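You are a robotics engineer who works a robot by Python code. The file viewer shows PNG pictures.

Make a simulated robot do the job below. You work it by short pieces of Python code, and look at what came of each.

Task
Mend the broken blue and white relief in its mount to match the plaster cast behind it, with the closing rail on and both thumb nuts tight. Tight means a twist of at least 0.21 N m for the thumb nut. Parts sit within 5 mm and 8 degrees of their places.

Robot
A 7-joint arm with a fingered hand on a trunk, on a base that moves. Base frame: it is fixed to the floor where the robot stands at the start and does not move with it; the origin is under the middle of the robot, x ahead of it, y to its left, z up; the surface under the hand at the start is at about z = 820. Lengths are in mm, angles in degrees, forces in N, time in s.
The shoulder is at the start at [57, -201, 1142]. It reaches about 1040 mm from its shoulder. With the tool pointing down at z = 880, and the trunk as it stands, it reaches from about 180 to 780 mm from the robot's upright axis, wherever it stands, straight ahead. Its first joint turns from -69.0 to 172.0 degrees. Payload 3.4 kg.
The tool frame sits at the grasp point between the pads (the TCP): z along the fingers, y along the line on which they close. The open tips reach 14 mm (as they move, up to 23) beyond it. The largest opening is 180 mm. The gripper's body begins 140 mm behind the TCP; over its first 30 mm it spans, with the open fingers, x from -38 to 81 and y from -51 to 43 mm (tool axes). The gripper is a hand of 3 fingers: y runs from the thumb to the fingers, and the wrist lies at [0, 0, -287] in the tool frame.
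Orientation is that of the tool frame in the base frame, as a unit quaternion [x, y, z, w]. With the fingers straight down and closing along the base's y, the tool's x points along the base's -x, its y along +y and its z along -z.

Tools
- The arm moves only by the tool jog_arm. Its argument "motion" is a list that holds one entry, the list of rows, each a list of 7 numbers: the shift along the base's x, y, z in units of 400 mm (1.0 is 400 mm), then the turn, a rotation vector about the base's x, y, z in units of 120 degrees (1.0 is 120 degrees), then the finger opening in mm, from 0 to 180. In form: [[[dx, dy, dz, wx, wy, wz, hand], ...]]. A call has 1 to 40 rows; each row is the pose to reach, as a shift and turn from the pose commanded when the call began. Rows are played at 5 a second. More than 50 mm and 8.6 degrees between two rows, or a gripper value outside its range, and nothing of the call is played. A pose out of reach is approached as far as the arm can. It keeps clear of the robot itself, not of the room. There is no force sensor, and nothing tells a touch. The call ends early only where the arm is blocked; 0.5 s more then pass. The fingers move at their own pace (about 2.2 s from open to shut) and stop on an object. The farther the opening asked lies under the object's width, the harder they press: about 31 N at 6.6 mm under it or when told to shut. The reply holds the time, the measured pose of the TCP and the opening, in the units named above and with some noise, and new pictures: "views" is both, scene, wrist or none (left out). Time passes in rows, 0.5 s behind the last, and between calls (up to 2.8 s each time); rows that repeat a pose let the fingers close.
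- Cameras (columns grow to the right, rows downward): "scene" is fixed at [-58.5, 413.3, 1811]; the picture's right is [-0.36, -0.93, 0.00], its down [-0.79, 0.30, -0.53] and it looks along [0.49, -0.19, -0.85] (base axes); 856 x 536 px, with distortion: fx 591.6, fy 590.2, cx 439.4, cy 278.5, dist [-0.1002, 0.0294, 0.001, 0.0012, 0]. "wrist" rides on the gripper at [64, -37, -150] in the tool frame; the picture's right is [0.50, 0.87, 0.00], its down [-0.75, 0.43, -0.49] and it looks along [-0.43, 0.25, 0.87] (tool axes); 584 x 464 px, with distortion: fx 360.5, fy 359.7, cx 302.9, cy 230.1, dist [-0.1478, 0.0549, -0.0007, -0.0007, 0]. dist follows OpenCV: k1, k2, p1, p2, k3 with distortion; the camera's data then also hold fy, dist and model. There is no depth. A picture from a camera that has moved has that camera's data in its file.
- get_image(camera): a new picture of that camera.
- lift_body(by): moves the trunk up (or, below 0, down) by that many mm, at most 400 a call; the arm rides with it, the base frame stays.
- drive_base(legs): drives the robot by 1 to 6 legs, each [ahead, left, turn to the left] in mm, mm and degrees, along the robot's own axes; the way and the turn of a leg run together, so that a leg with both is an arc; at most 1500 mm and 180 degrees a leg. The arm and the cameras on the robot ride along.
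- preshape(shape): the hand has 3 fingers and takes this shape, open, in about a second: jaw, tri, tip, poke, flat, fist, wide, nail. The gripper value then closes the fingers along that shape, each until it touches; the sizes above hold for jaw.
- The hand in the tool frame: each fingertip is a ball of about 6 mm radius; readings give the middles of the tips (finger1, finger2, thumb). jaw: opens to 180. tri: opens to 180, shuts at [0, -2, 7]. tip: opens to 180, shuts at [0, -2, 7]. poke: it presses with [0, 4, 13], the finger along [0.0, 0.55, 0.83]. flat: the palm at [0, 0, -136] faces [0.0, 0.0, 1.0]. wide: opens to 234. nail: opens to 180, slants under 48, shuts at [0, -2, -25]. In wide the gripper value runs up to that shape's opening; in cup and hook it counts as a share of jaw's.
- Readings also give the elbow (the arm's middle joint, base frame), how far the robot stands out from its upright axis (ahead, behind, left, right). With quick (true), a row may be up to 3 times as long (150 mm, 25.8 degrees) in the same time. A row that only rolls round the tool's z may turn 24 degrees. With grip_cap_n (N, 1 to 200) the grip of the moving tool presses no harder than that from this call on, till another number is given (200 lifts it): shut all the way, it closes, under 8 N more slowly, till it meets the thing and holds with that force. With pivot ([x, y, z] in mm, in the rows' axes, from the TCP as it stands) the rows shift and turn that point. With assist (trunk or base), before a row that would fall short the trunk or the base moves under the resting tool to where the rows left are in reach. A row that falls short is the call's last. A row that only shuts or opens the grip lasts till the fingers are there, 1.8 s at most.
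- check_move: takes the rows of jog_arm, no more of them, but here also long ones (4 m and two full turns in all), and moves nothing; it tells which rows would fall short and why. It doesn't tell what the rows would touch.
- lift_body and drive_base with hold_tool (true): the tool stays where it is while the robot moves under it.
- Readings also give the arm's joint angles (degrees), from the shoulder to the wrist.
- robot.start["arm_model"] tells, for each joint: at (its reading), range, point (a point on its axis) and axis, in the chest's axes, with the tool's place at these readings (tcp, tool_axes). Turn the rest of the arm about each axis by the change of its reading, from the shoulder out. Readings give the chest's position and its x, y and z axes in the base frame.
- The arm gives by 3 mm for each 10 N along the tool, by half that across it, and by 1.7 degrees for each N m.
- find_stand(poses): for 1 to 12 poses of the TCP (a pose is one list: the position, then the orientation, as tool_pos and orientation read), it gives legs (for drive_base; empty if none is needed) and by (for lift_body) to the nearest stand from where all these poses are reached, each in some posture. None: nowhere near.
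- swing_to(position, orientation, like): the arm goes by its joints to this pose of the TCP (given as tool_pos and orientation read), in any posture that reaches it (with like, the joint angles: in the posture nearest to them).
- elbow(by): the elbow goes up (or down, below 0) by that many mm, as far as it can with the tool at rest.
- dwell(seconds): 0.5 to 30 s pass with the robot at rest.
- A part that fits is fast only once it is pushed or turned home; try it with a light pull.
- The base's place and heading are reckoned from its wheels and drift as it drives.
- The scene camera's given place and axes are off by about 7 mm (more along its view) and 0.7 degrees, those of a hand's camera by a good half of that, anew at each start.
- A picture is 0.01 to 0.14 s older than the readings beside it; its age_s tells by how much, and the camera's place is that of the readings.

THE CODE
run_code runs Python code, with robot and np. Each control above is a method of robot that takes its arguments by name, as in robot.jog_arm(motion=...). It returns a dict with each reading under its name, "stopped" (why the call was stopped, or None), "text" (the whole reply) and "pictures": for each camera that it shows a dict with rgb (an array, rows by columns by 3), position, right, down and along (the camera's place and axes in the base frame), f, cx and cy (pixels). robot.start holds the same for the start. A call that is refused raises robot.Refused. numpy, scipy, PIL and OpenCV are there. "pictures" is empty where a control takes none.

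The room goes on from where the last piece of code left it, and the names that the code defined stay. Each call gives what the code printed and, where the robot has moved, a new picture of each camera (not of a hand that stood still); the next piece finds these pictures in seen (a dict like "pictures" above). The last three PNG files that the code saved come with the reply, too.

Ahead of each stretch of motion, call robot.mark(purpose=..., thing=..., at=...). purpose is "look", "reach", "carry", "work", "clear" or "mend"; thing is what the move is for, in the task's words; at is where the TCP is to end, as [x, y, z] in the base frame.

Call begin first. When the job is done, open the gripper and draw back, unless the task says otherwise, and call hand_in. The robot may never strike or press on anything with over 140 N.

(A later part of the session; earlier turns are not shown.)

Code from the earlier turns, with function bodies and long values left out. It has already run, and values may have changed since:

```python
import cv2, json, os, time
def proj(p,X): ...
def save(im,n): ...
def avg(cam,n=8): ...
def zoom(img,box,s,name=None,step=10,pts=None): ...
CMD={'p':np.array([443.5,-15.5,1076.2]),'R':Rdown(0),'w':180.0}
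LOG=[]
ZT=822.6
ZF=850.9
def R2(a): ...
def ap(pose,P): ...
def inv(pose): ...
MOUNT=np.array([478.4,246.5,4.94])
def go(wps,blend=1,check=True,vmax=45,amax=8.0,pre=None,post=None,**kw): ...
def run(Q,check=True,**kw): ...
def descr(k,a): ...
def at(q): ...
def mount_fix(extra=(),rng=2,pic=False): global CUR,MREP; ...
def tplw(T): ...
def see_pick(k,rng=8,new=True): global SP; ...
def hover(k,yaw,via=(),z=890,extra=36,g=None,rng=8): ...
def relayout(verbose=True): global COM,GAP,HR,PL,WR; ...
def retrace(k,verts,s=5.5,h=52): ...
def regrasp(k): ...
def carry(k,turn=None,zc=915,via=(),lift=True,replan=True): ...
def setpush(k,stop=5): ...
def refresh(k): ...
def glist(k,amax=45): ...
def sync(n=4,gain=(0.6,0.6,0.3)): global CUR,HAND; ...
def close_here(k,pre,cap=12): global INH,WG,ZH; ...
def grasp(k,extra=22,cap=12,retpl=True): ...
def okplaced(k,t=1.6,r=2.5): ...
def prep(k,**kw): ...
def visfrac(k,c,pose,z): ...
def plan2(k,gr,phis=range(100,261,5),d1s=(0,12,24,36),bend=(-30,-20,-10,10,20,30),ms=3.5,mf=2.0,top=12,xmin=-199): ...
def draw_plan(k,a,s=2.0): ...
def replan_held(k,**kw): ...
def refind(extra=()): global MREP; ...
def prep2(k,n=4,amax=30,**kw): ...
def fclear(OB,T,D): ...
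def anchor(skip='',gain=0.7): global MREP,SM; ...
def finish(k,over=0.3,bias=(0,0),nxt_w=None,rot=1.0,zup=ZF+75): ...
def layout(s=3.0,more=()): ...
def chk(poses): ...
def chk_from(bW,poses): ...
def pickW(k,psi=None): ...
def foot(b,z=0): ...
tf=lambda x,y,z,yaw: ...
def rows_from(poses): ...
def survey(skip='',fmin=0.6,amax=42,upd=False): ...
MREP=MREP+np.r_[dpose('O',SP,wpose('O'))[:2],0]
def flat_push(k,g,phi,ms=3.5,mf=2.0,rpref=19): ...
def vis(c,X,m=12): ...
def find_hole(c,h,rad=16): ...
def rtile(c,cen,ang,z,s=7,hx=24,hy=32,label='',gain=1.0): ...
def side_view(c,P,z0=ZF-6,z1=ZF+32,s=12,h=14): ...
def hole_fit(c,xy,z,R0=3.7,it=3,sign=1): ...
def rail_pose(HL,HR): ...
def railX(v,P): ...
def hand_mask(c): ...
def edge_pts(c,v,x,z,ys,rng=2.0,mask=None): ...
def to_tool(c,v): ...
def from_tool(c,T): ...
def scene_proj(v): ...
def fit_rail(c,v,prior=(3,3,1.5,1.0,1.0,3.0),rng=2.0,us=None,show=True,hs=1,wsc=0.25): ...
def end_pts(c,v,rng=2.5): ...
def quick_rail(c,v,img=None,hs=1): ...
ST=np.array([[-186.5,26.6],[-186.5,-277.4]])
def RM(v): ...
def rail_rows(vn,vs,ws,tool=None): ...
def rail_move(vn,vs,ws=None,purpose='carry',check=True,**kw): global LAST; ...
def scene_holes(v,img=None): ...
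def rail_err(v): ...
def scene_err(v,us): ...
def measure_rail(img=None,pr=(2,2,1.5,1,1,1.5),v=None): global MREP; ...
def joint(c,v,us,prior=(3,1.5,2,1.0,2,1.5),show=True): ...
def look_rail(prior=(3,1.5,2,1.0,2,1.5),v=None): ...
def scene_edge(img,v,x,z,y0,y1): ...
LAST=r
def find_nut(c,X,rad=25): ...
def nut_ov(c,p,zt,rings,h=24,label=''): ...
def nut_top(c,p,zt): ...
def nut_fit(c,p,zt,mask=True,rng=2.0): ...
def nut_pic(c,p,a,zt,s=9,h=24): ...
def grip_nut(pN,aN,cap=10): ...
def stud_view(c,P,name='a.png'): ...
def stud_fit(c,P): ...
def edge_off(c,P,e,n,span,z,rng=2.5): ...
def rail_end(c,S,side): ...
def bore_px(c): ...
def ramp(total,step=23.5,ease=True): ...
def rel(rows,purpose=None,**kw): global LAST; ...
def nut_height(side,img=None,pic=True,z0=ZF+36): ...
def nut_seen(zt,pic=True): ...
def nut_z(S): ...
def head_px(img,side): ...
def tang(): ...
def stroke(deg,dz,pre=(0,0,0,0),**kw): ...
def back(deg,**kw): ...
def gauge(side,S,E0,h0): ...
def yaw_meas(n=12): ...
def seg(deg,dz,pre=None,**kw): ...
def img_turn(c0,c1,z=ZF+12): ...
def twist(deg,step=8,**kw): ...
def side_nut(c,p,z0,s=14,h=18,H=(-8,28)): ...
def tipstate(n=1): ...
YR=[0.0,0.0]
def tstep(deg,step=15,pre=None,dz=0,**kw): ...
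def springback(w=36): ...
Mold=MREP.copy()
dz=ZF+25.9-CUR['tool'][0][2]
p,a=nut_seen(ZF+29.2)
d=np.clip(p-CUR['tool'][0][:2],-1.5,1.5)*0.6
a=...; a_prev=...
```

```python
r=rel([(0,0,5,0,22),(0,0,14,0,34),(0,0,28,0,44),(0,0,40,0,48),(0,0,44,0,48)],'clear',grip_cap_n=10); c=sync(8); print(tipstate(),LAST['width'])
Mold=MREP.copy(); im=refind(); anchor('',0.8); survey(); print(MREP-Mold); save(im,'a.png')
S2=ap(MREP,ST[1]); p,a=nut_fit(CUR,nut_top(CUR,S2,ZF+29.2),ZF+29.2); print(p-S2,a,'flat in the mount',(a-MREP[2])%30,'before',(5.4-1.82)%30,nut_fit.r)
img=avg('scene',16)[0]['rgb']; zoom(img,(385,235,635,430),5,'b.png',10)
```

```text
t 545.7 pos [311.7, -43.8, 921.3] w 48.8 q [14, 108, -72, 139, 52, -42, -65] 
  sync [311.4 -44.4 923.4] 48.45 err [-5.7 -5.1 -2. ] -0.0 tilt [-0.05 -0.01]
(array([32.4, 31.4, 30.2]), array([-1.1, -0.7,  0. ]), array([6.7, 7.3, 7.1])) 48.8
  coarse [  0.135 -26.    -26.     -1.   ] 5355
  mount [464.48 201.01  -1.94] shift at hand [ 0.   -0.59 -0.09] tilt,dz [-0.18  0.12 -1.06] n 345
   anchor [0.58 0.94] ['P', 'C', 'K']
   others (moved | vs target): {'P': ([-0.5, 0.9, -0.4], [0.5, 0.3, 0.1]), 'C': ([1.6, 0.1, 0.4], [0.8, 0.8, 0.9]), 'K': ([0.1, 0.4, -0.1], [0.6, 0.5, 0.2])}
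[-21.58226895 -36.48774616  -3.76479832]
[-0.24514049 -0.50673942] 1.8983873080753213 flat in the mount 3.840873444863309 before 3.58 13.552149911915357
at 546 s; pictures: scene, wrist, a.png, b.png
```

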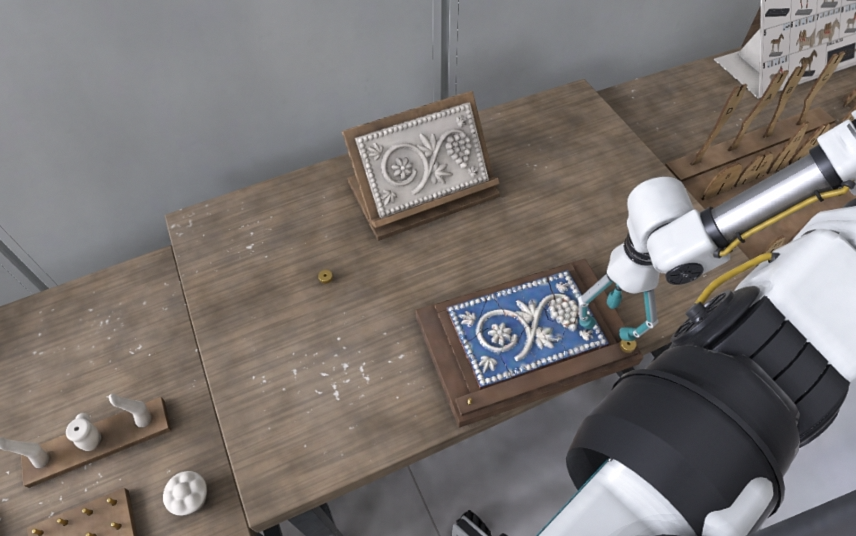

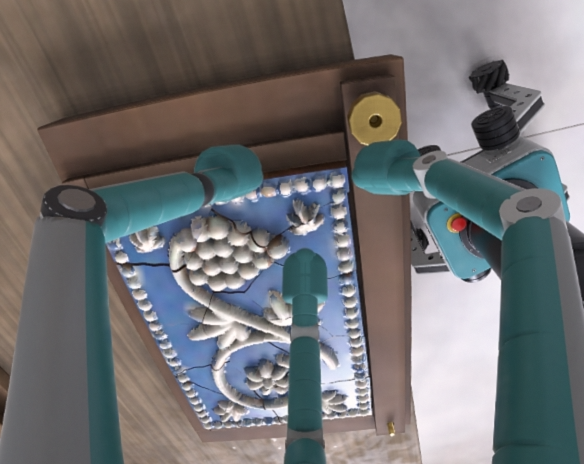

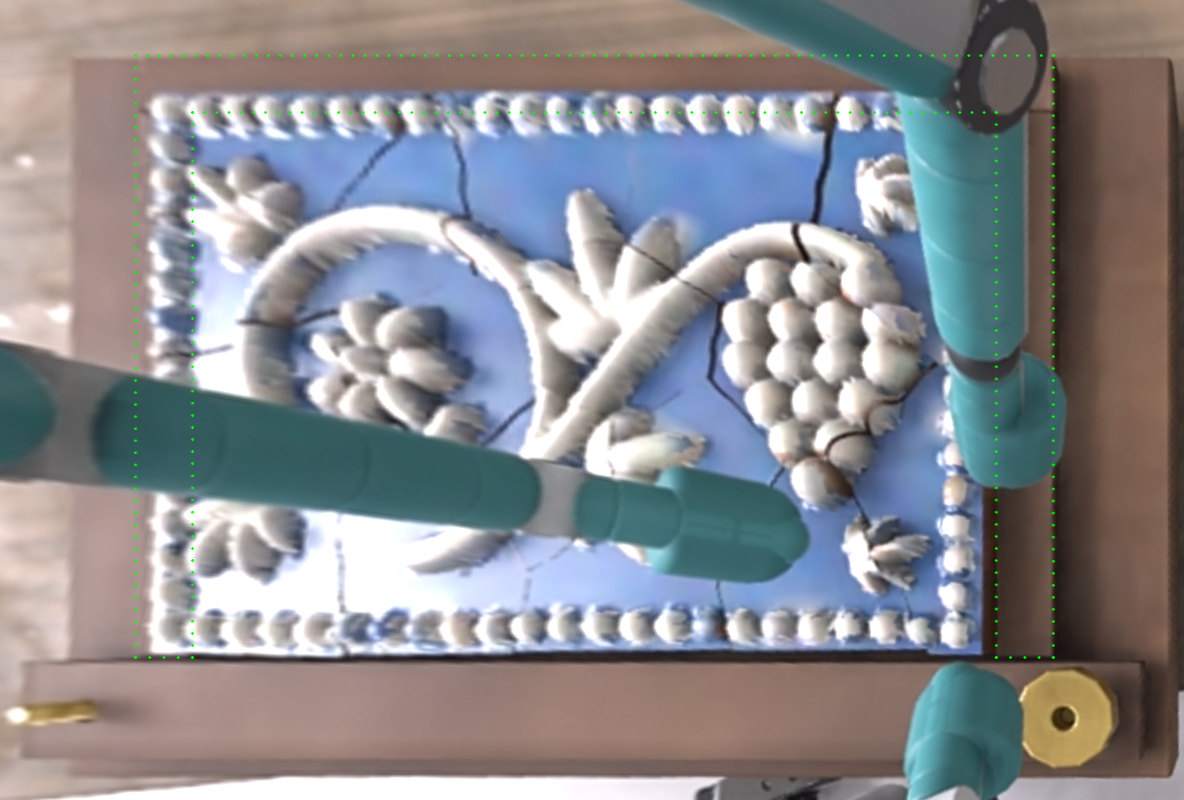

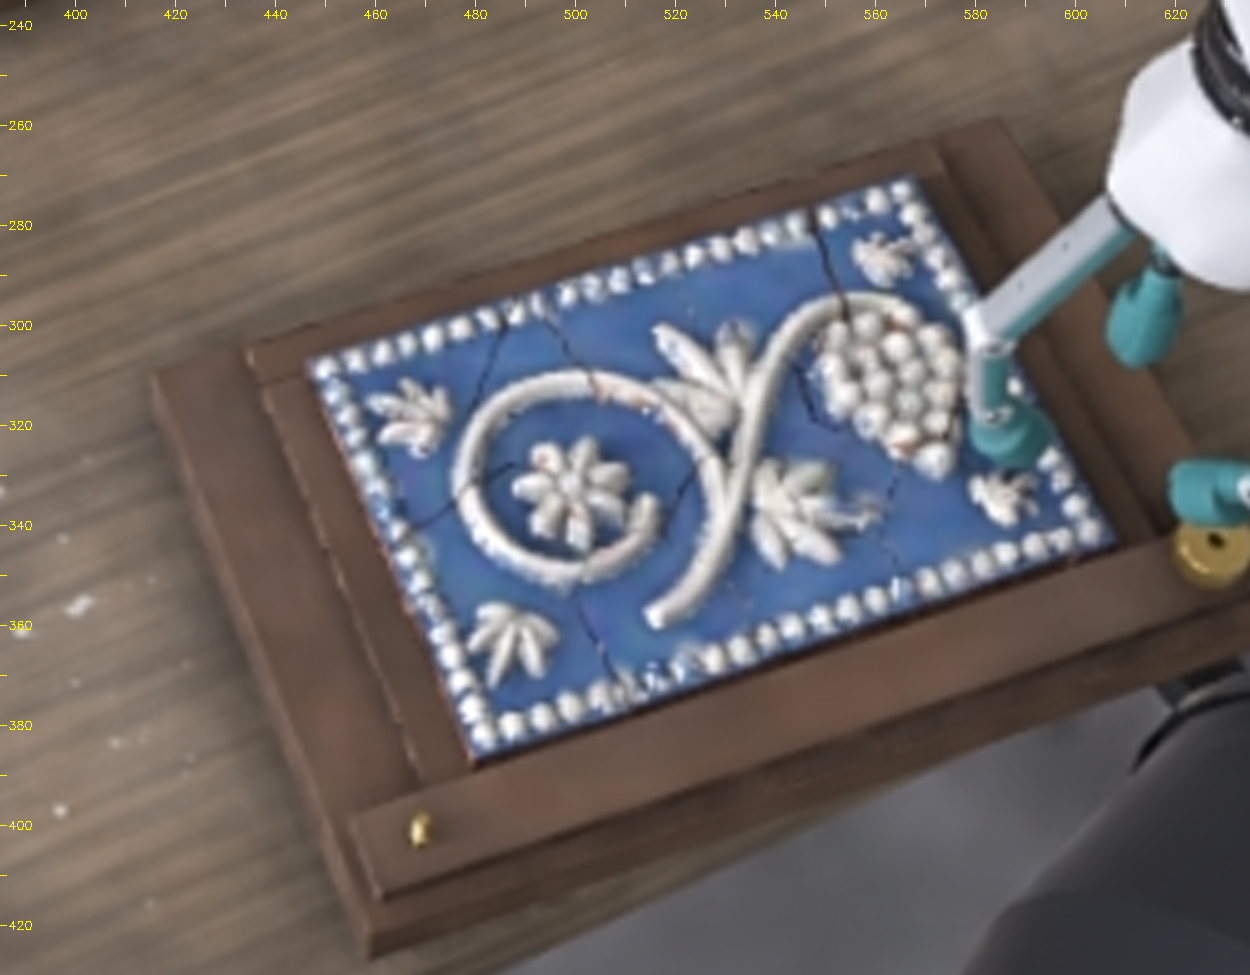

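```python
MORIG=np.array([489.0,249.3,4.45]); cm=np.array([-209.6,-305.0]); print(ap(MREP,cm),ap(MORIG,cm),ap(MREP,np.array([-94,-125.6]))-ap(MORIG,np.array([-94,-125.6])))
save(rtile(CUR,ap(MREP,cm),MREP[2],ZF,8,45,60,gain=1.1),'a.png')
cn=ap(MREP,cm); e=R2(MREP[2]+45)[:,0]; st_=cn-e*12; dd=ap(MORIG,cm)-cn
print(chk([[*(st_+[10,8]),905,70],[*st_,890,73],[*st_,ZF-7.5,73],[*(st_+e*9+dd*1.25),ZF-7.5,79],[*(st_+dd),920,79]]))
```

```text
[245.2789907 -95.7864942] [303.69652832 -71.04322747] [-38.13500489 -37.19325217]
every row is in reach
fingertips at the last pose, as now bent (base frame): [[274.0, -103.0, 911.0], [284.0, -50.0, 911.0], [323.0, -86.0, 911.0]]
at 546 s; pictures: scene, wrist, a.png
```

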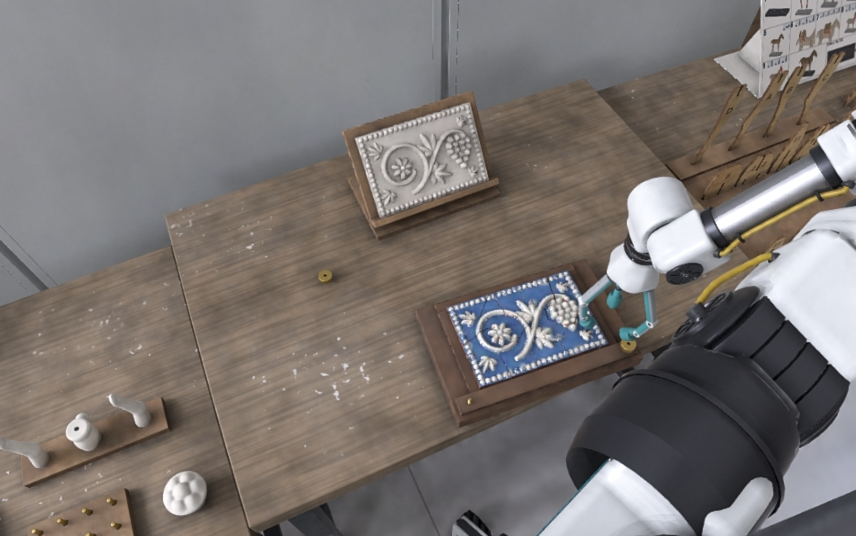

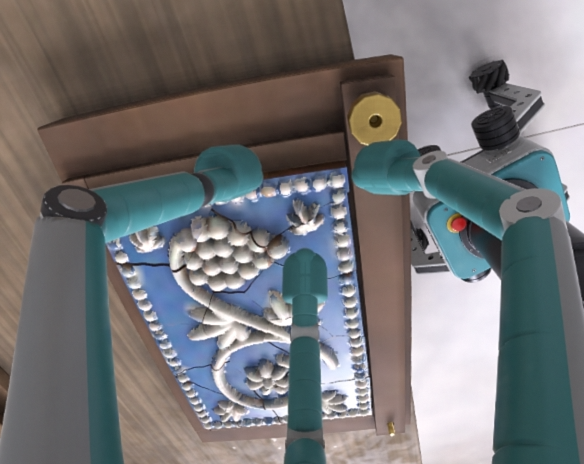

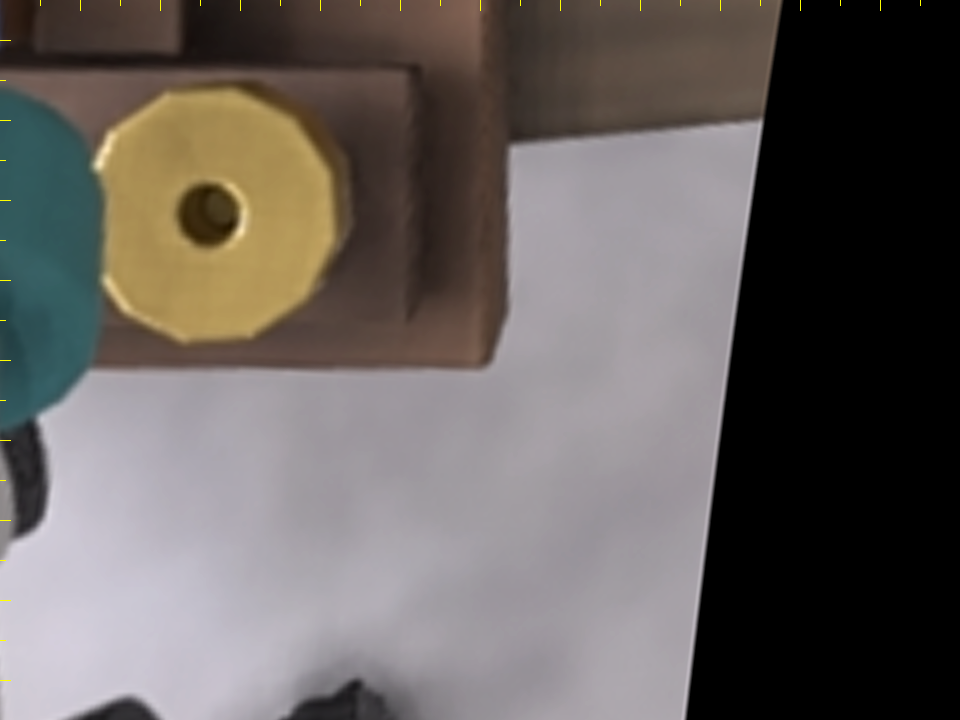

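```python
import inspect
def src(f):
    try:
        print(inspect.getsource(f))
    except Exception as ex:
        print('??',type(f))
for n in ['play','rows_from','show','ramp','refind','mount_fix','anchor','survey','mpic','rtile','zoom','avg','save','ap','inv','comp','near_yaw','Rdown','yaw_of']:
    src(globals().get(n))
print(CMD); print(MREP, MORIG, MOUNT); print(cn,e,st_,dd,cm)
```

```text
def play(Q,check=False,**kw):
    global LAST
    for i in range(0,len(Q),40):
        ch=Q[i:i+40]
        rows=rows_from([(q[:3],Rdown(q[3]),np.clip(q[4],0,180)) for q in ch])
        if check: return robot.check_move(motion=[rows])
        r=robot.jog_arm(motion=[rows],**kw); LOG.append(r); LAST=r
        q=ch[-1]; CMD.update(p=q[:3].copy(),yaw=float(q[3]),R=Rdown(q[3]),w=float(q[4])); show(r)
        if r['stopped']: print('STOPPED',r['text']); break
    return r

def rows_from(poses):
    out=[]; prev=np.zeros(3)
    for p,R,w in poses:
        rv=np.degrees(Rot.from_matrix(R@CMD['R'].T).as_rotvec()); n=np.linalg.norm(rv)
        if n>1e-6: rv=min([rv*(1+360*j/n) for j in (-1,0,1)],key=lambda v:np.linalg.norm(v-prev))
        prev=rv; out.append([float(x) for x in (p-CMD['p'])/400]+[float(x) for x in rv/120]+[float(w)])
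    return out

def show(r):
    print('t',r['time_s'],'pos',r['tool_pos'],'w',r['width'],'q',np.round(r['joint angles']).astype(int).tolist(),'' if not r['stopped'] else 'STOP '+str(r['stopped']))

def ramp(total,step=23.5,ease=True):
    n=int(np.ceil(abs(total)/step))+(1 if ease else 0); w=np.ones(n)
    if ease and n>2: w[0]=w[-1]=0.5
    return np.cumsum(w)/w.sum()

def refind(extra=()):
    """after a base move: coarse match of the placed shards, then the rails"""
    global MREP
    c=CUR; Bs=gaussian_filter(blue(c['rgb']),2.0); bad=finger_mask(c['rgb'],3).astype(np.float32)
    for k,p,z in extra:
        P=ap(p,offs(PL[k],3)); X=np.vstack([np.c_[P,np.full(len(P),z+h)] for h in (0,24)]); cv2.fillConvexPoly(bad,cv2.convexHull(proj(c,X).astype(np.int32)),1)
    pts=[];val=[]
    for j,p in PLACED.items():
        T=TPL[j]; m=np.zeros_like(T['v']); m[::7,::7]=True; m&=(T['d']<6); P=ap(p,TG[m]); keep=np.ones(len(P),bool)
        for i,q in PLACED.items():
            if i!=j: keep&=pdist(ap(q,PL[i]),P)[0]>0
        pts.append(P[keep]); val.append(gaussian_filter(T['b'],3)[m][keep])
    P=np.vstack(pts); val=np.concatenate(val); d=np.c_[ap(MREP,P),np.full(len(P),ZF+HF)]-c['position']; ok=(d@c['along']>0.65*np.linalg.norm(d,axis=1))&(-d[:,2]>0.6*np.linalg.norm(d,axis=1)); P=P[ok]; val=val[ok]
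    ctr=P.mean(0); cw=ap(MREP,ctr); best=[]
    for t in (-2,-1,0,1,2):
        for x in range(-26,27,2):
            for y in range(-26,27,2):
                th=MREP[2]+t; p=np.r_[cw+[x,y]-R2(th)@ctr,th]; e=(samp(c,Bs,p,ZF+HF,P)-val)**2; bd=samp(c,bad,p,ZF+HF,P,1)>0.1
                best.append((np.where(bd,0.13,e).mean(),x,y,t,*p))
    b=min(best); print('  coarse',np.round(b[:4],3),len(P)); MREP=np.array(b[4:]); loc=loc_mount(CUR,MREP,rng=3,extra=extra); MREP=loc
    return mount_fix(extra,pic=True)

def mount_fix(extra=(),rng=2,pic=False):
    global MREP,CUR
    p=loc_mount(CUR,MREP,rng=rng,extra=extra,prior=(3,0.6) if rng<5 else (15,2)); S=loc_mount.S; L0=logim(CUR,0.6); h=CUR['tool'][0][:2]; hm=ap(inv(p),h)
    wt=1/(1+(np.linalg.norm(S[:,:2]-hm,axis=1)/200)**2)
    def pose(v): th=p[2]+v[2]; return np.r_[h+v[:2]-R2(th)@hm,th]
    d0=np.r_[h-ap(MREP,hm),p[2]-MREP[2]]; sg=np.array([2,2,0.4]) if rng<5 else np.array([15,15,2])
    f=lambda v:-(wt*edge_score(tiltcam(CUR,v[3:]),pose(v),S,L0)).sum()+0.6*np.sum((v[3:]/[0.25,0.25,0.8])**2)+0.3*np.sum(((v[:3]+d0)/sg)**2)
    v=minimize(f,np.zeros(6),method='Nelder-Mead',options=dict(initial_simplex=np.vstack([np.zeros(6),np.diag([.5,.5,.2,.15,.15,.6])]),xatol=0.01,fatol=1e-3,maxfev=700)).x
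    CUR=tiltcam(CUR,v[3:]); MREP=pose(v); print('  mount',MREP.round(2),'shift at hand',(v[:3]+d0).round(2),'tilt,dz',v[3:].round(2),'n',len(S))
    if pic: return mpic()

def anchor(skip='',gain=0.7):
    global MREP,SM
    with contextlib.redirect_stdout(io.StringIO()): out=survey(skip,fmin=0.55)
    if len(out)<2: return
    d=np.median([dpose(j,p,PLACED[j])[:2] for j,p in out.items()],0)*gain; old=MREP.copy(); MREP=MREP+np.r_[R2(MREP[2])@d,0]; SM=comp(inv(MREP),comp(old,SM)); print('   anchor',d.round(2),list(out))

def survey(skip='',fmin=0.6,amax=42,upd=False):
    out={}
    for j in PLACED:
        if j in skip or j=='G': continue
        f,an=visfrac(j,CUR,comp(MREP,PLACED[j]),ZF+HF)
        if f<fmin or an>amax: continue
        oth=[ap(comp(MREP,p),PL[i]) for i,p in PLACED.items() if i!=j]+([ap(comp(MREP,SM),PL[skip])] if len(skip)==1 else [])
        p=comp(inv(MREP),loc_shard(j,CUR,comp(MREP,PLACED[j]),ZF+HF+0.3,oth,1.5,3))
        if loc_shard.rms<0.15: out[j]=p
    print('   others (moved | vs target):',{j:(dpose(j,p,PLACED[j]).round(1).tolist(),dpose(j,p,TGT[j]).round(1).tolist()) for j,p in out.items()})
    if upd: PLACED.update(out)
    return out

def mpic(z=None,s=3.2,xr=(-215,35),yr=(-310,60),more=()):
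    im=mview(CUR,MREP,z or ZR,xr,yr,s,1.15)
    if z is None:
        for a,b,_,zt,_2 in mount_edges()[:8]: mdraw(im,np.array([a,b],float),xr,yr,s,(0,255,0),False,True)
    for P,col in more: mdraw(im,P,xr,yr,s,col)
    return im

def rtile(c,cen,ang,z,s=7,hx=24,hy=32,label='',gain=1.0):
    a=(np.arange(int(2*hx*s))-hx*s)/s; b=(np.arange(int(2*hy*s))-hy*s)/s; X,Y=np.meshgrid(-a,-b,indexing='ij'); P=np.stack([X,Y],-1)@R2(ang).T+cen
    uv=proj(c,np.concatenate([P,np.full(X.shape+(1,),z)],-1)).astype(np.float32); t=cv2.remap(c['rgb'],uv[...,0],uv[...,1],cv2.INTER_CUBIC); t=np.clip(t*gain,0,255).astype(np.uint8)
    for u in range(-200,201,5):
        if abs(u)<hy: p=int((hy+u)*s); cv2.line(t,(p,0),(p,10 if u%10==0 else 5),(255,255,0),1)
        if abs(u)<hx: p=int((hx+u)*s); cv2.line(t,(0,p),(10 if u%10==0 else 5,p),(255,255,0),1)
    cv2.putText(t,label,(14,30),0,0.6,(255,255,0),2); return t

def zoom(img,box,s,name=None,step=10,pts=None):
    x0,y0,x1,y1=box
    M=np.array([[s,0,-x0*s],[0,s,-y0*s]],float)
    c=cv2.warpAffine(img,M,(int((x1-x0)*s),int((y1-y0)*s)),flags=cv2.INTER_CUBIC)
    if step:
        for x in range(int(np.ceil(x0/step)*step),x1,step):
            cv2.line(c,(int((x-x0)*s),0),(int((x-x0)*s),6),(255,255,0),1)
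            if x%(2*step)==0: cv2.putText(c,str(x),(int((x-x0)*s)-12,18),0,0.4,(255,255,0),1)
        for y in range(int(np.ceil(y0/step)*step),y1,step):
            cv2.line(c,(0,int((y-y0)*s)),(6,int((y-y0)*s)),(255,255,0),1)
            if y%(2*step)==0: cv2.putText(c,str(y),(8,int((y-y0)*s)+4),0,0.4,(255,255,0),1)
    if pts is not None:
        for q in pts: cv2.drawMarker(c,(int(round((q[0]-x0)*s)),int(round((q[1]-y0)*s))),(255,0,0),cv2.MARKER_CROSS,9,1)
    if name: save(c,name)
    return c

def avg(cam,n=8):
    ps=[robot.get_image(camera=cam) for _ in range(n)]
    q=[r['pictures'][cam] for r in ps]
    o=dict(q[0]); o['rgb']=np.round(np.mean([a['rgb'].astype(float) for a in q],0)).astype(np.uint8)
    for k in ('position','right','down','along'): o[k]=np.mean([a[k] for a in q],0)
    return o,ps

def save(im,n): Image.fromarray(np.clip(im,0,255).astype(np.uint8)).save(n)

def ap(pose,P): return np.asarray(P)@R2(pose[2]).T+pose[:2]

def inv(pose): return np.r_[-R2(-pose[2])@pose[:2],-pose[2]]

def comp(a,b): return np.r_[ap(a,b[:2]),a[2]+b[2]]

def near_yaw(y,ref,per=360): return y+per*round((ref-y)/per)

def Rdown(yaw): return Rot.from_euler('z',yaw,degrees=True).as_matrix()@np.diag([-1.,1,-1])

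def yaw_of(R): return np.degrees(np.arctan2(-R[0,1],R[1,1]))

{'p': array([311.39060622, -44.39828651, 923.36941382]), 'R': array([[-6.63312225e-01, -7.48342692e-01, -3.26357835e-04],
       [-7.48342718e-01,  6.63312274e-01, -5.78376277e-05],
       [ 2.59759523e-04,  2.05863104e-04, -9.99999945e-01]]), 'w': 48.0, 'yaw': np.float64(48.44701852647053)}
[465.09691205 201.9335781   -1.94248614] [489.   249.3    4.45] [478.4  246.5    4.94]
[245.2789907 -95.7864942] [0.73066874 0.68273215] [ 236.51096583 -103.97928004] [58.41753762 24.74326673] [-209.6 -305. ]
at 546 s; pictures: none, as the robot has not moved
```

```python
sc=avg('scene',8)[0]; c=sync(6)
save(cv2.resize(sc['rgb'],None,fx=1.6,fy=1.6,interpolation=cv2.INTER_CUBIC),'a.png')
save(cv2.resize(c['rgb'],None,fx=1.8,fy=1.8,interpolation=cv2.INTER_CUBIC),'b.png')
print(LAST['fingertips'],LAST['width'])
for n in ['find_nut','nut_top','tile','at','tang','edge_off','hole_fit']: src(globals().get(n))
```

```text
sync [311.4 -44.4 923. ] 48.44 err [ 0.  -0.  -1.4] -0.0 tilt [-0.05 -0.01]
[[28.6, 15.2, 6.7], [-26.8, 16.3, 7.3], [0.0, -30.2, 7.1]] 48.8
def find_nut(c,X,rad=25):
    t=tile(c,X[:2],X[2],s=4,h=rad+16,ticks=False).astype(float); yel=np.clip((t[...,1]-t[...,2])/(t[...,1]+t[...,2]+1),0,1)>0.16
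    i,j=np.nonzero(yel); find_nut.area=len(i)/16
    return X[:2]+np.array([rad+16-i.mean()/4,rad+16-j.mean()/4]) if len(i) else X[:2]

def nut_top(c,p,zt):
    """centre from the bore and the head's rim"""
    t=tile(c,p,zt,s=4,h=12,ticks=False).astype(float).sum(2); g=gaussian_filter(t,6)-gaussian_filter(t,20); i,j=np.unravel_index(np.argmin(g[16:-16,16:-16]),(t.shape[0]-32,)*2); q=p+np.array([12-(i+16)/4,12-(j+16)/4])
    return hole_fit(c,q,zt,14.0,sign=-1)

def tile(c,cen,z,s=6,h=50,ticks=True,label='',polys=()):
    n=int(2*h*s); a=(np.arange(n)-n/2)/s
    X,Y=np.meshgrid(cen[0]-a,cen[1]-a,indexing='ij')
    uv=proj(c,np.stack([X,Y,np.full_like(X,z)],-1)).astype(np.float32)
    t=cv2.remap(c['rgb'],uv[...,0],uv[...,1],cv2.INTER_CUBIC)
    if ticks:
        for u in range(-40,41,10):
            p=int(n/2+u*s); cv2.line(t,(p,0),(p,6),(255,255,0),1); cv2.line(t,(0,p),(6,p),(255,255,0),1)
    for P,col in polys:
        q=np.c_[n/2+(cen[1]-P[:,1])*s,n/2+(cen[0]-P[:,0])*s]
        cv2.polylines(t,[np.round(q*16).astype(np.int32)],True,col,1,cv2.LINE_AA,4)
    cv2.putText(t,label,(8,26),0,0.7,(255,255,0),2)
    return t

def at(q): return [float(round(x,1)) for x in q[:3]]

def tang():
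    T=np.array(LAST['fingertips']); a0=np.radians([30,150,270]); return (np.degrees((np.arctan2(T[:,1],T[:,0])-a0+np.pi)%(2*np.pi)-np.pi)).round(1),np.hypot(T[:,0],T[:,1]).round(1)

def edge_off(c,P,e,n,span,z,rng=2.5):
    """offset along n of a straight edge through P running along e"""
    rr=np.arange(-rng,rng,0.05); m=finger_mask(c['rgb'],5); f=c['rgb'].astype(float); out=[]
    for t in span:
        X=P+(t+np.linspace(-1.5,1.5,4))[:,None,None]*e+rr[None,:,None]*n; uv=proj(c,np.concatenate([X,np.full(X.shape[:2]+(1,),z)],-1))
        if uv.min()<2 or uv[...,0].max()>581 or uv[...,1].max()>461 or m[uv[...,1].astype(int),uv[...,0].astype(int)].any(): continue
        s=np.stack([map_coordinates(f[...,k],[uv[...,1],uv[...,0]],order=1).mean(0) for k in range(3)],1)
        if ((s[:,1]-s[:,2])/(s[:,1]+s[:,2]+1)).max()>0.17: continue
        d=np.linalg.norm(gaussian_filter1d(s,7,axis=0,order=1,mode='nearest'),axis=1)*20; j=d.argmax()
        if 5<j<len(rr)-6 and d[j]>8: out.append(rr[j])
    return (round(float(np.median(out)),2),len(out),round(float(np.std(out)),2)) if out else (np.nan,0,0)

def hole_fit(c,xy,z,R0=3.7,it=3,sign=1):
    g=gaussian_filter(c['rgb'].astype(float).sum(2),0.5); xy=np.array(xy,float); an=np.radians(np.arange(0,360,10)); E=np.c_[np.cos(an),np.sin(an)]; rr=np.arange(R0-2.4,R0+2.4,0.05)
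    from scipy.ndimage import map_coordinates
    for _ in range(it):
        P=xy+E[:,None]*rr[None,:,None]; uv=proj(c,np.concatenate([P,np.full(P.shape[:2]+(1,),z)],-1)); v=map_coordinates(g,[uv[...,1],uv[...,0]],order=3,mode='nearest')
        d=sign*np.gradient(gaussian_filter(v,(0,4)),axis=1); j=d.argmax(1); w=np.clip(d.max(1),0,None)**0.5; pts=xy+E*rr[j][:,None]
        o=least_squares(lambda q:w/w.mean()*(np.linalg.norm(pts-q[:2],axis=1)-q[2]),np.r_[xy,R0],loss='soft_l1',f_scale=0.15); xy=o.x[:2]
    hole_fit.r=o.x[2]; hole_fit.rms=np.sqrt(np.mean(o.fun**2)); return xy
at 546 s; pictures: a.png, b.png
```

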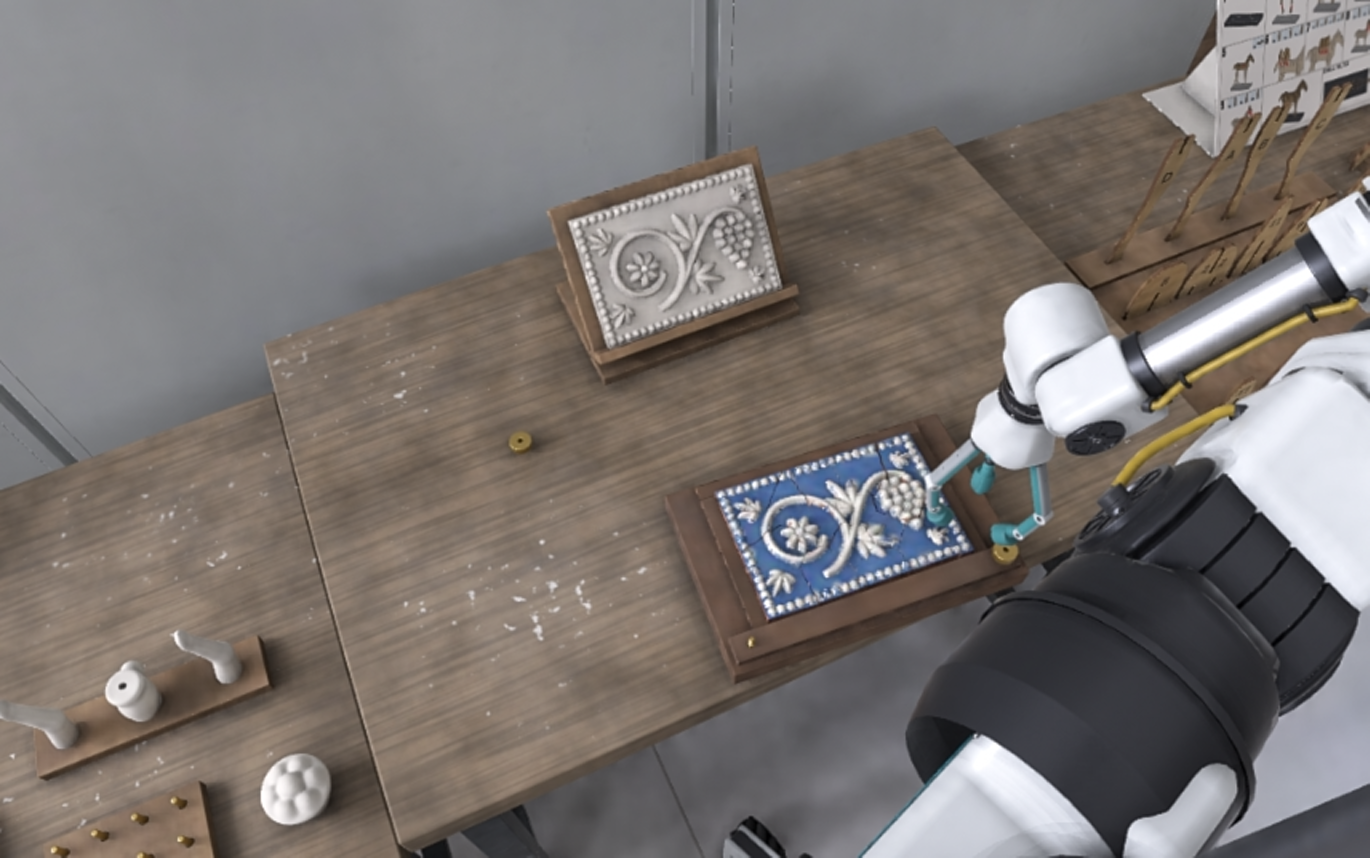

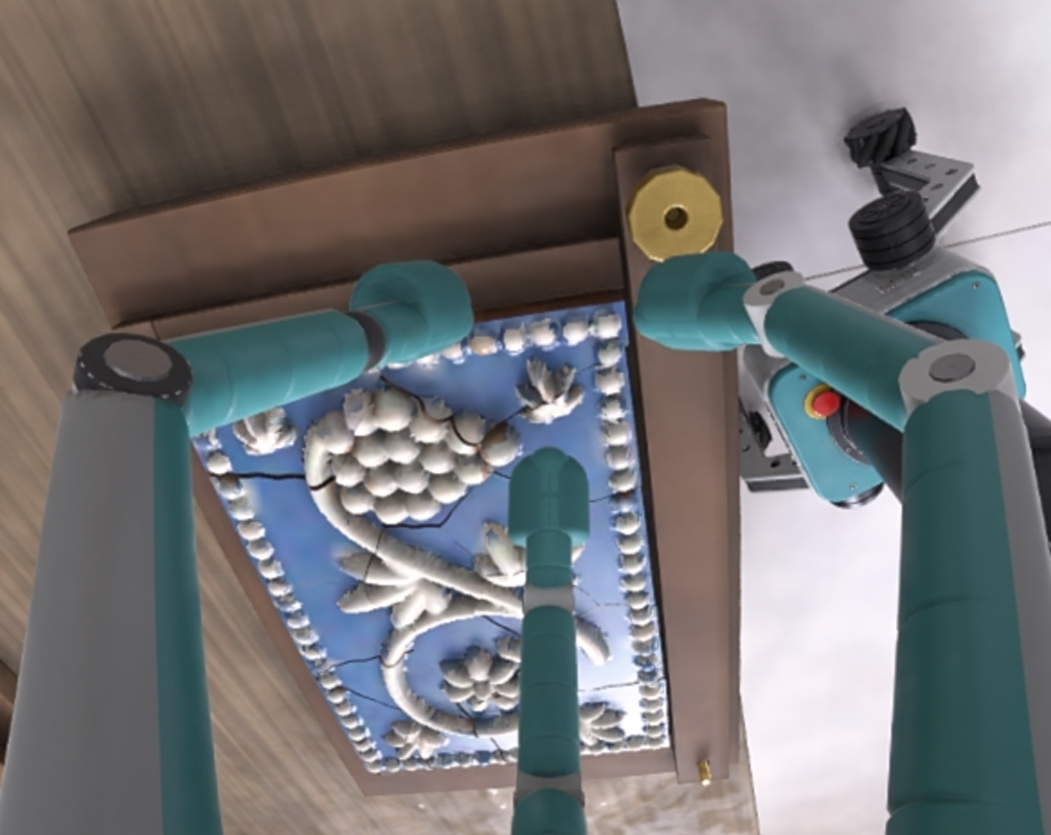

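```python
mount_fix()
cn=ap(MREP,cm); st_=cn-12*e; print(cn,st_, ap(MORIG,cm))
robot.mark(purpose='mend',thing='mount',at=at(np.r_[st_,ZF-7.5]))
go([(np.r_[st_,912],73,20),(np.r_[st_,872],73,20)],blend=0.7,vmax=35,grip_cap_n=30)
c=sync(8); print(LAST['fingertips'],LAST['width'])
pf,Rf=c['tool']; T=pf+np.array(LAST['fingertips'])@Rf.T; print(T.round(1), ap(inv(MREP),T[:,:2]).round(1))
im=cv2.resize(c['rgb'],None,fx=2,fy=2,interpolation=cv2.INTER_CUBIC)
B=ap(MREP,np.array([[cm[0],-200],cm,[-100,cm[1]]]))
for z,col in ((ZF,(255,0,0)),(ZT,(0,255,0))):
    X=np.vstack([np.linspace(B[0],B[1],20),np.linspace(B[1],B[2],20)]); u=proj(c,np.c_[X,np.full(len(X),z)])*2+0.5; cv2.polylines(im,[np.round(u*16).astype(np.int32)],False,col,1,cv2.LINE_AA,4)
save(im,'a.png')
```

```text
mount [464.4  201.09  -1.91] shift at hand [-0.55 -0.94  0.03] tilt,dz [-0.14  0.11 -0.92] n 343
[244.76408467 -96.76287952] [ 235.9960598  -104.95566536] [303.69652832 -71.04322747]
t 547.4 pos [235.0, -106.4, 871.7] w 20.2 q [14, 109, -92, 133, 26, -27, -76] 
  sync [ 235.4 -105.9  871.9] 72.99 err [-1.  -1.6 -0.4] -0.0 tilt [-0.11  0.02]
[[10.7, 5.6, 5.6], [-10.1, 5.7, 6.2], [-0.5, -13.8, 6.2]] 20.2
[[ 226.9 -114.5  866.3]
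 [ 232.9  -94.6  865.7]
 [ 248.7 -109.4  865.7]] [[-226.9 -323.3]
 [-221.5 -303.2]
 [-205.2 -317.5]]
at 547 s; pictures: scene, wrist, a.png
```

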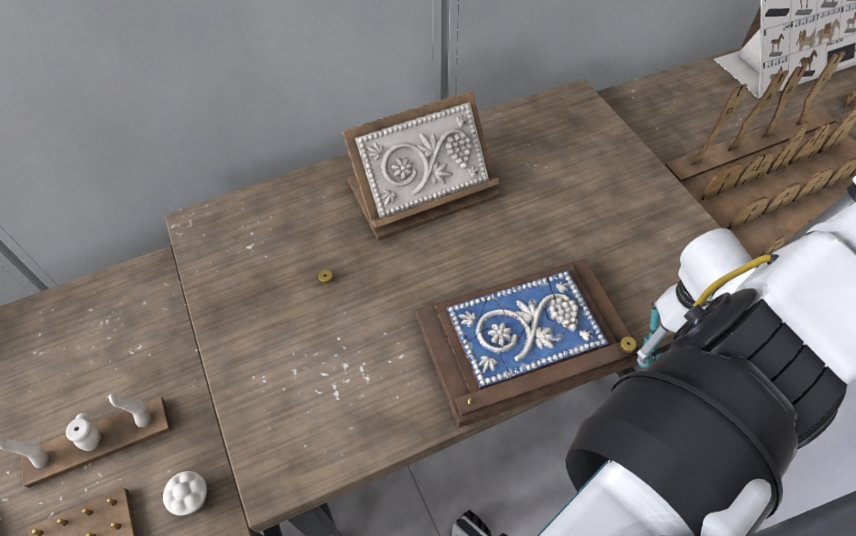

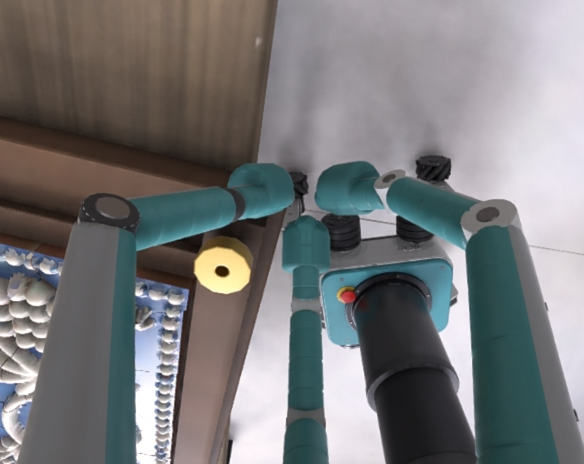

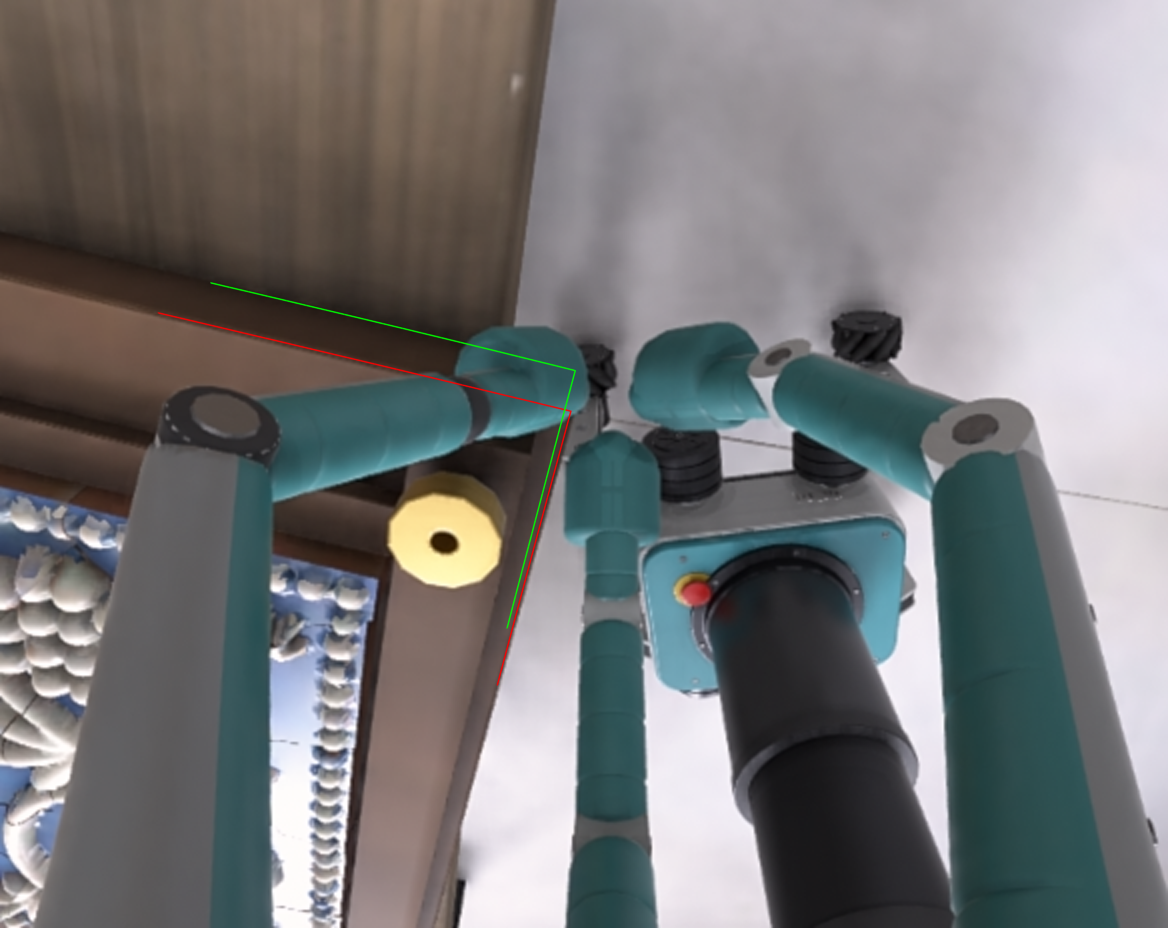

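```python
tgt=ap(MORIG,cm); dd=tgt-cn; p0=CMD['p'][:2].copy(); p1=p0+np.array([5.0,5.5]); p2=p1+dd; zp=ZF-7.5
robot.mark(purpose='mend',thing='mount',at=at(np.r_[p2,zp]))
Q=[np.r_[p0,860,73,20],np.r_[p0,848,73,20],np.r_[p0,zp,73,20],np.r_[(p0+p1)/2,zp,73,20],np.r_[p1,zp,73,20]]
n=12; Q+=[np.r_[p1+dd*(i+1)/n,zp,73+6*(i+1)/n,20] for i in range(n)]
run(Q); pc=CMD['p'].copy()
c=sync(8); print(LAST['fingertips'],LAST['width'])
pf,Rf=c['tool']; T=pf+np.array(LAST['fingertips'])@Rf.T; print(T.round(1), ap(inv(MORIG),T[:,:2]).round(1))
sc=avg('scene',8)[0]
save(cv2.resize(c['rgb'],None,fx=2,fy=2,interpolation=cv2.INTER_CUBIC),'a.png')
```

```text
t 551.3 pos [291.6, -86.1, 840.4] w 18.0 q [11, 100, -80, 128, 41, -36, -90] 
  sync [291.4 -86.3 842.6] 78.25 err [ -7.9 -11.6  -2.7] -0.8 tilt [-0.46 -1.  ]
[[5.8, 2.4, 4.4], [-7.4, 21.0, 7.2], [-0.1, -12.9, 5.8]] 18.0
[[287.8 -91.6 838.3]
 [272.3 -74.9 835.4]
 [304.  -88.9 836.7]] [[-227.  -324.2]
 [-241.2 -306.4]
 [-210.7 -322.9]]
at 551 s; pictures: scene, wrist, a.png
```

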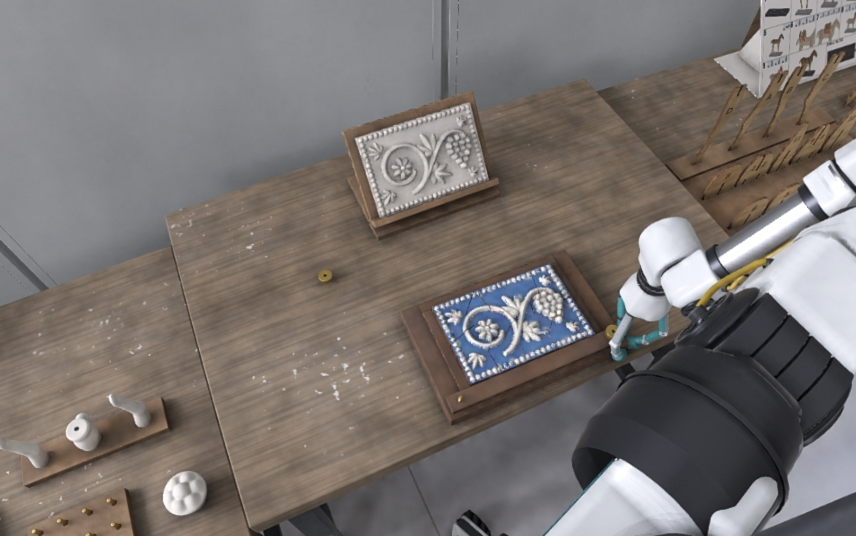

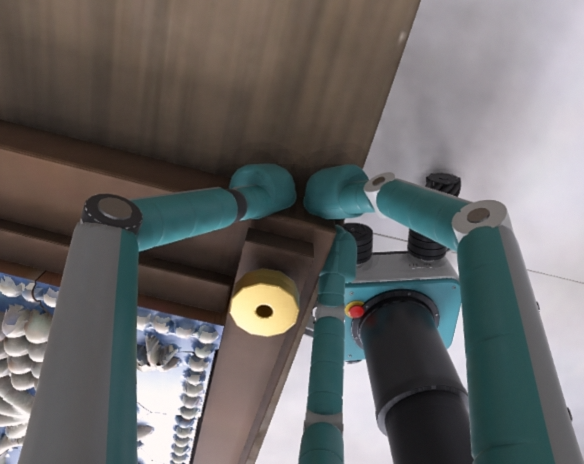

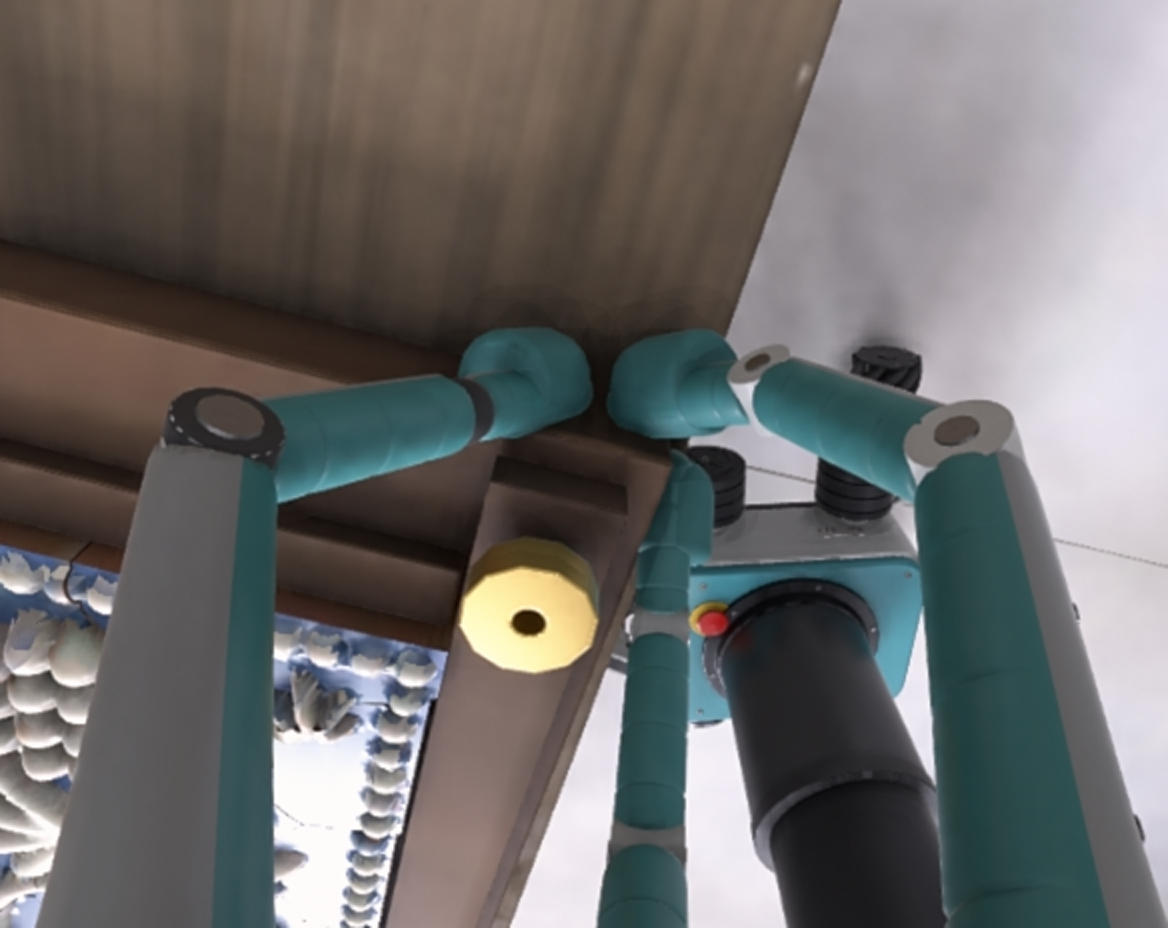

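```python
print(pc, CMD['p'])
MOLD=MREP.copy()
# first guess from the right nut and the scene's left stud
pn_=hole_fit(CUR,nut_top(CUR,back_(CUR,[264,311],ZF+29) if 'back_' in globals() else CUR['tool'][0][:2]+[8,36],ZF+29),ZF+29,3.2); print('nut',pn_,'orig',ap(MORIG,ST[1]))
MREP=np.r_[pn_-R2(2.0)@np.array(ST[1]),2.0]
im=refind(); anchor('',0.8); print(MREP,MORIG); save(im,'a.png')
ctr=np.array([-95,-125.]); print('centre off',ap(MREP,ctr)-ap(MORIG,ctr),'corner off',ap(MREP,cm)-ap(MORIG,cm),'angle',MREP[2]-MORIG[2])
print('tips in mount',ap(inv(MREP),T[:,:2]).round(1))
```

```text
[299.3350176  -74.67161399 843.4       ] [291.40165581 -86.30049827 842.59632533]
nut [299.89804324 -54.2979514 ] orig [324.58543266 -41.73412179]
  coarse [ 0.18 -4.    0.   -1.  ] 805
  mount [474.46 229.11   2.21] shift at hand [0.19 1.21 0.19] tilt,dz [0.   0.02 0.2 ] n 127
[474.46468648 229.11153997   2.20662959] [489.   249.3    4.45]
centre off [-19.6369603  -16.75945302] corner off [-26.93287005 -12.68938457] angle -2.2433704100938665
tips in mount [[-198.8 -313.3]
 [-213.7 -296. ]
 [-182.6 -311.2]]
at 551 s; pictures: a.png
```

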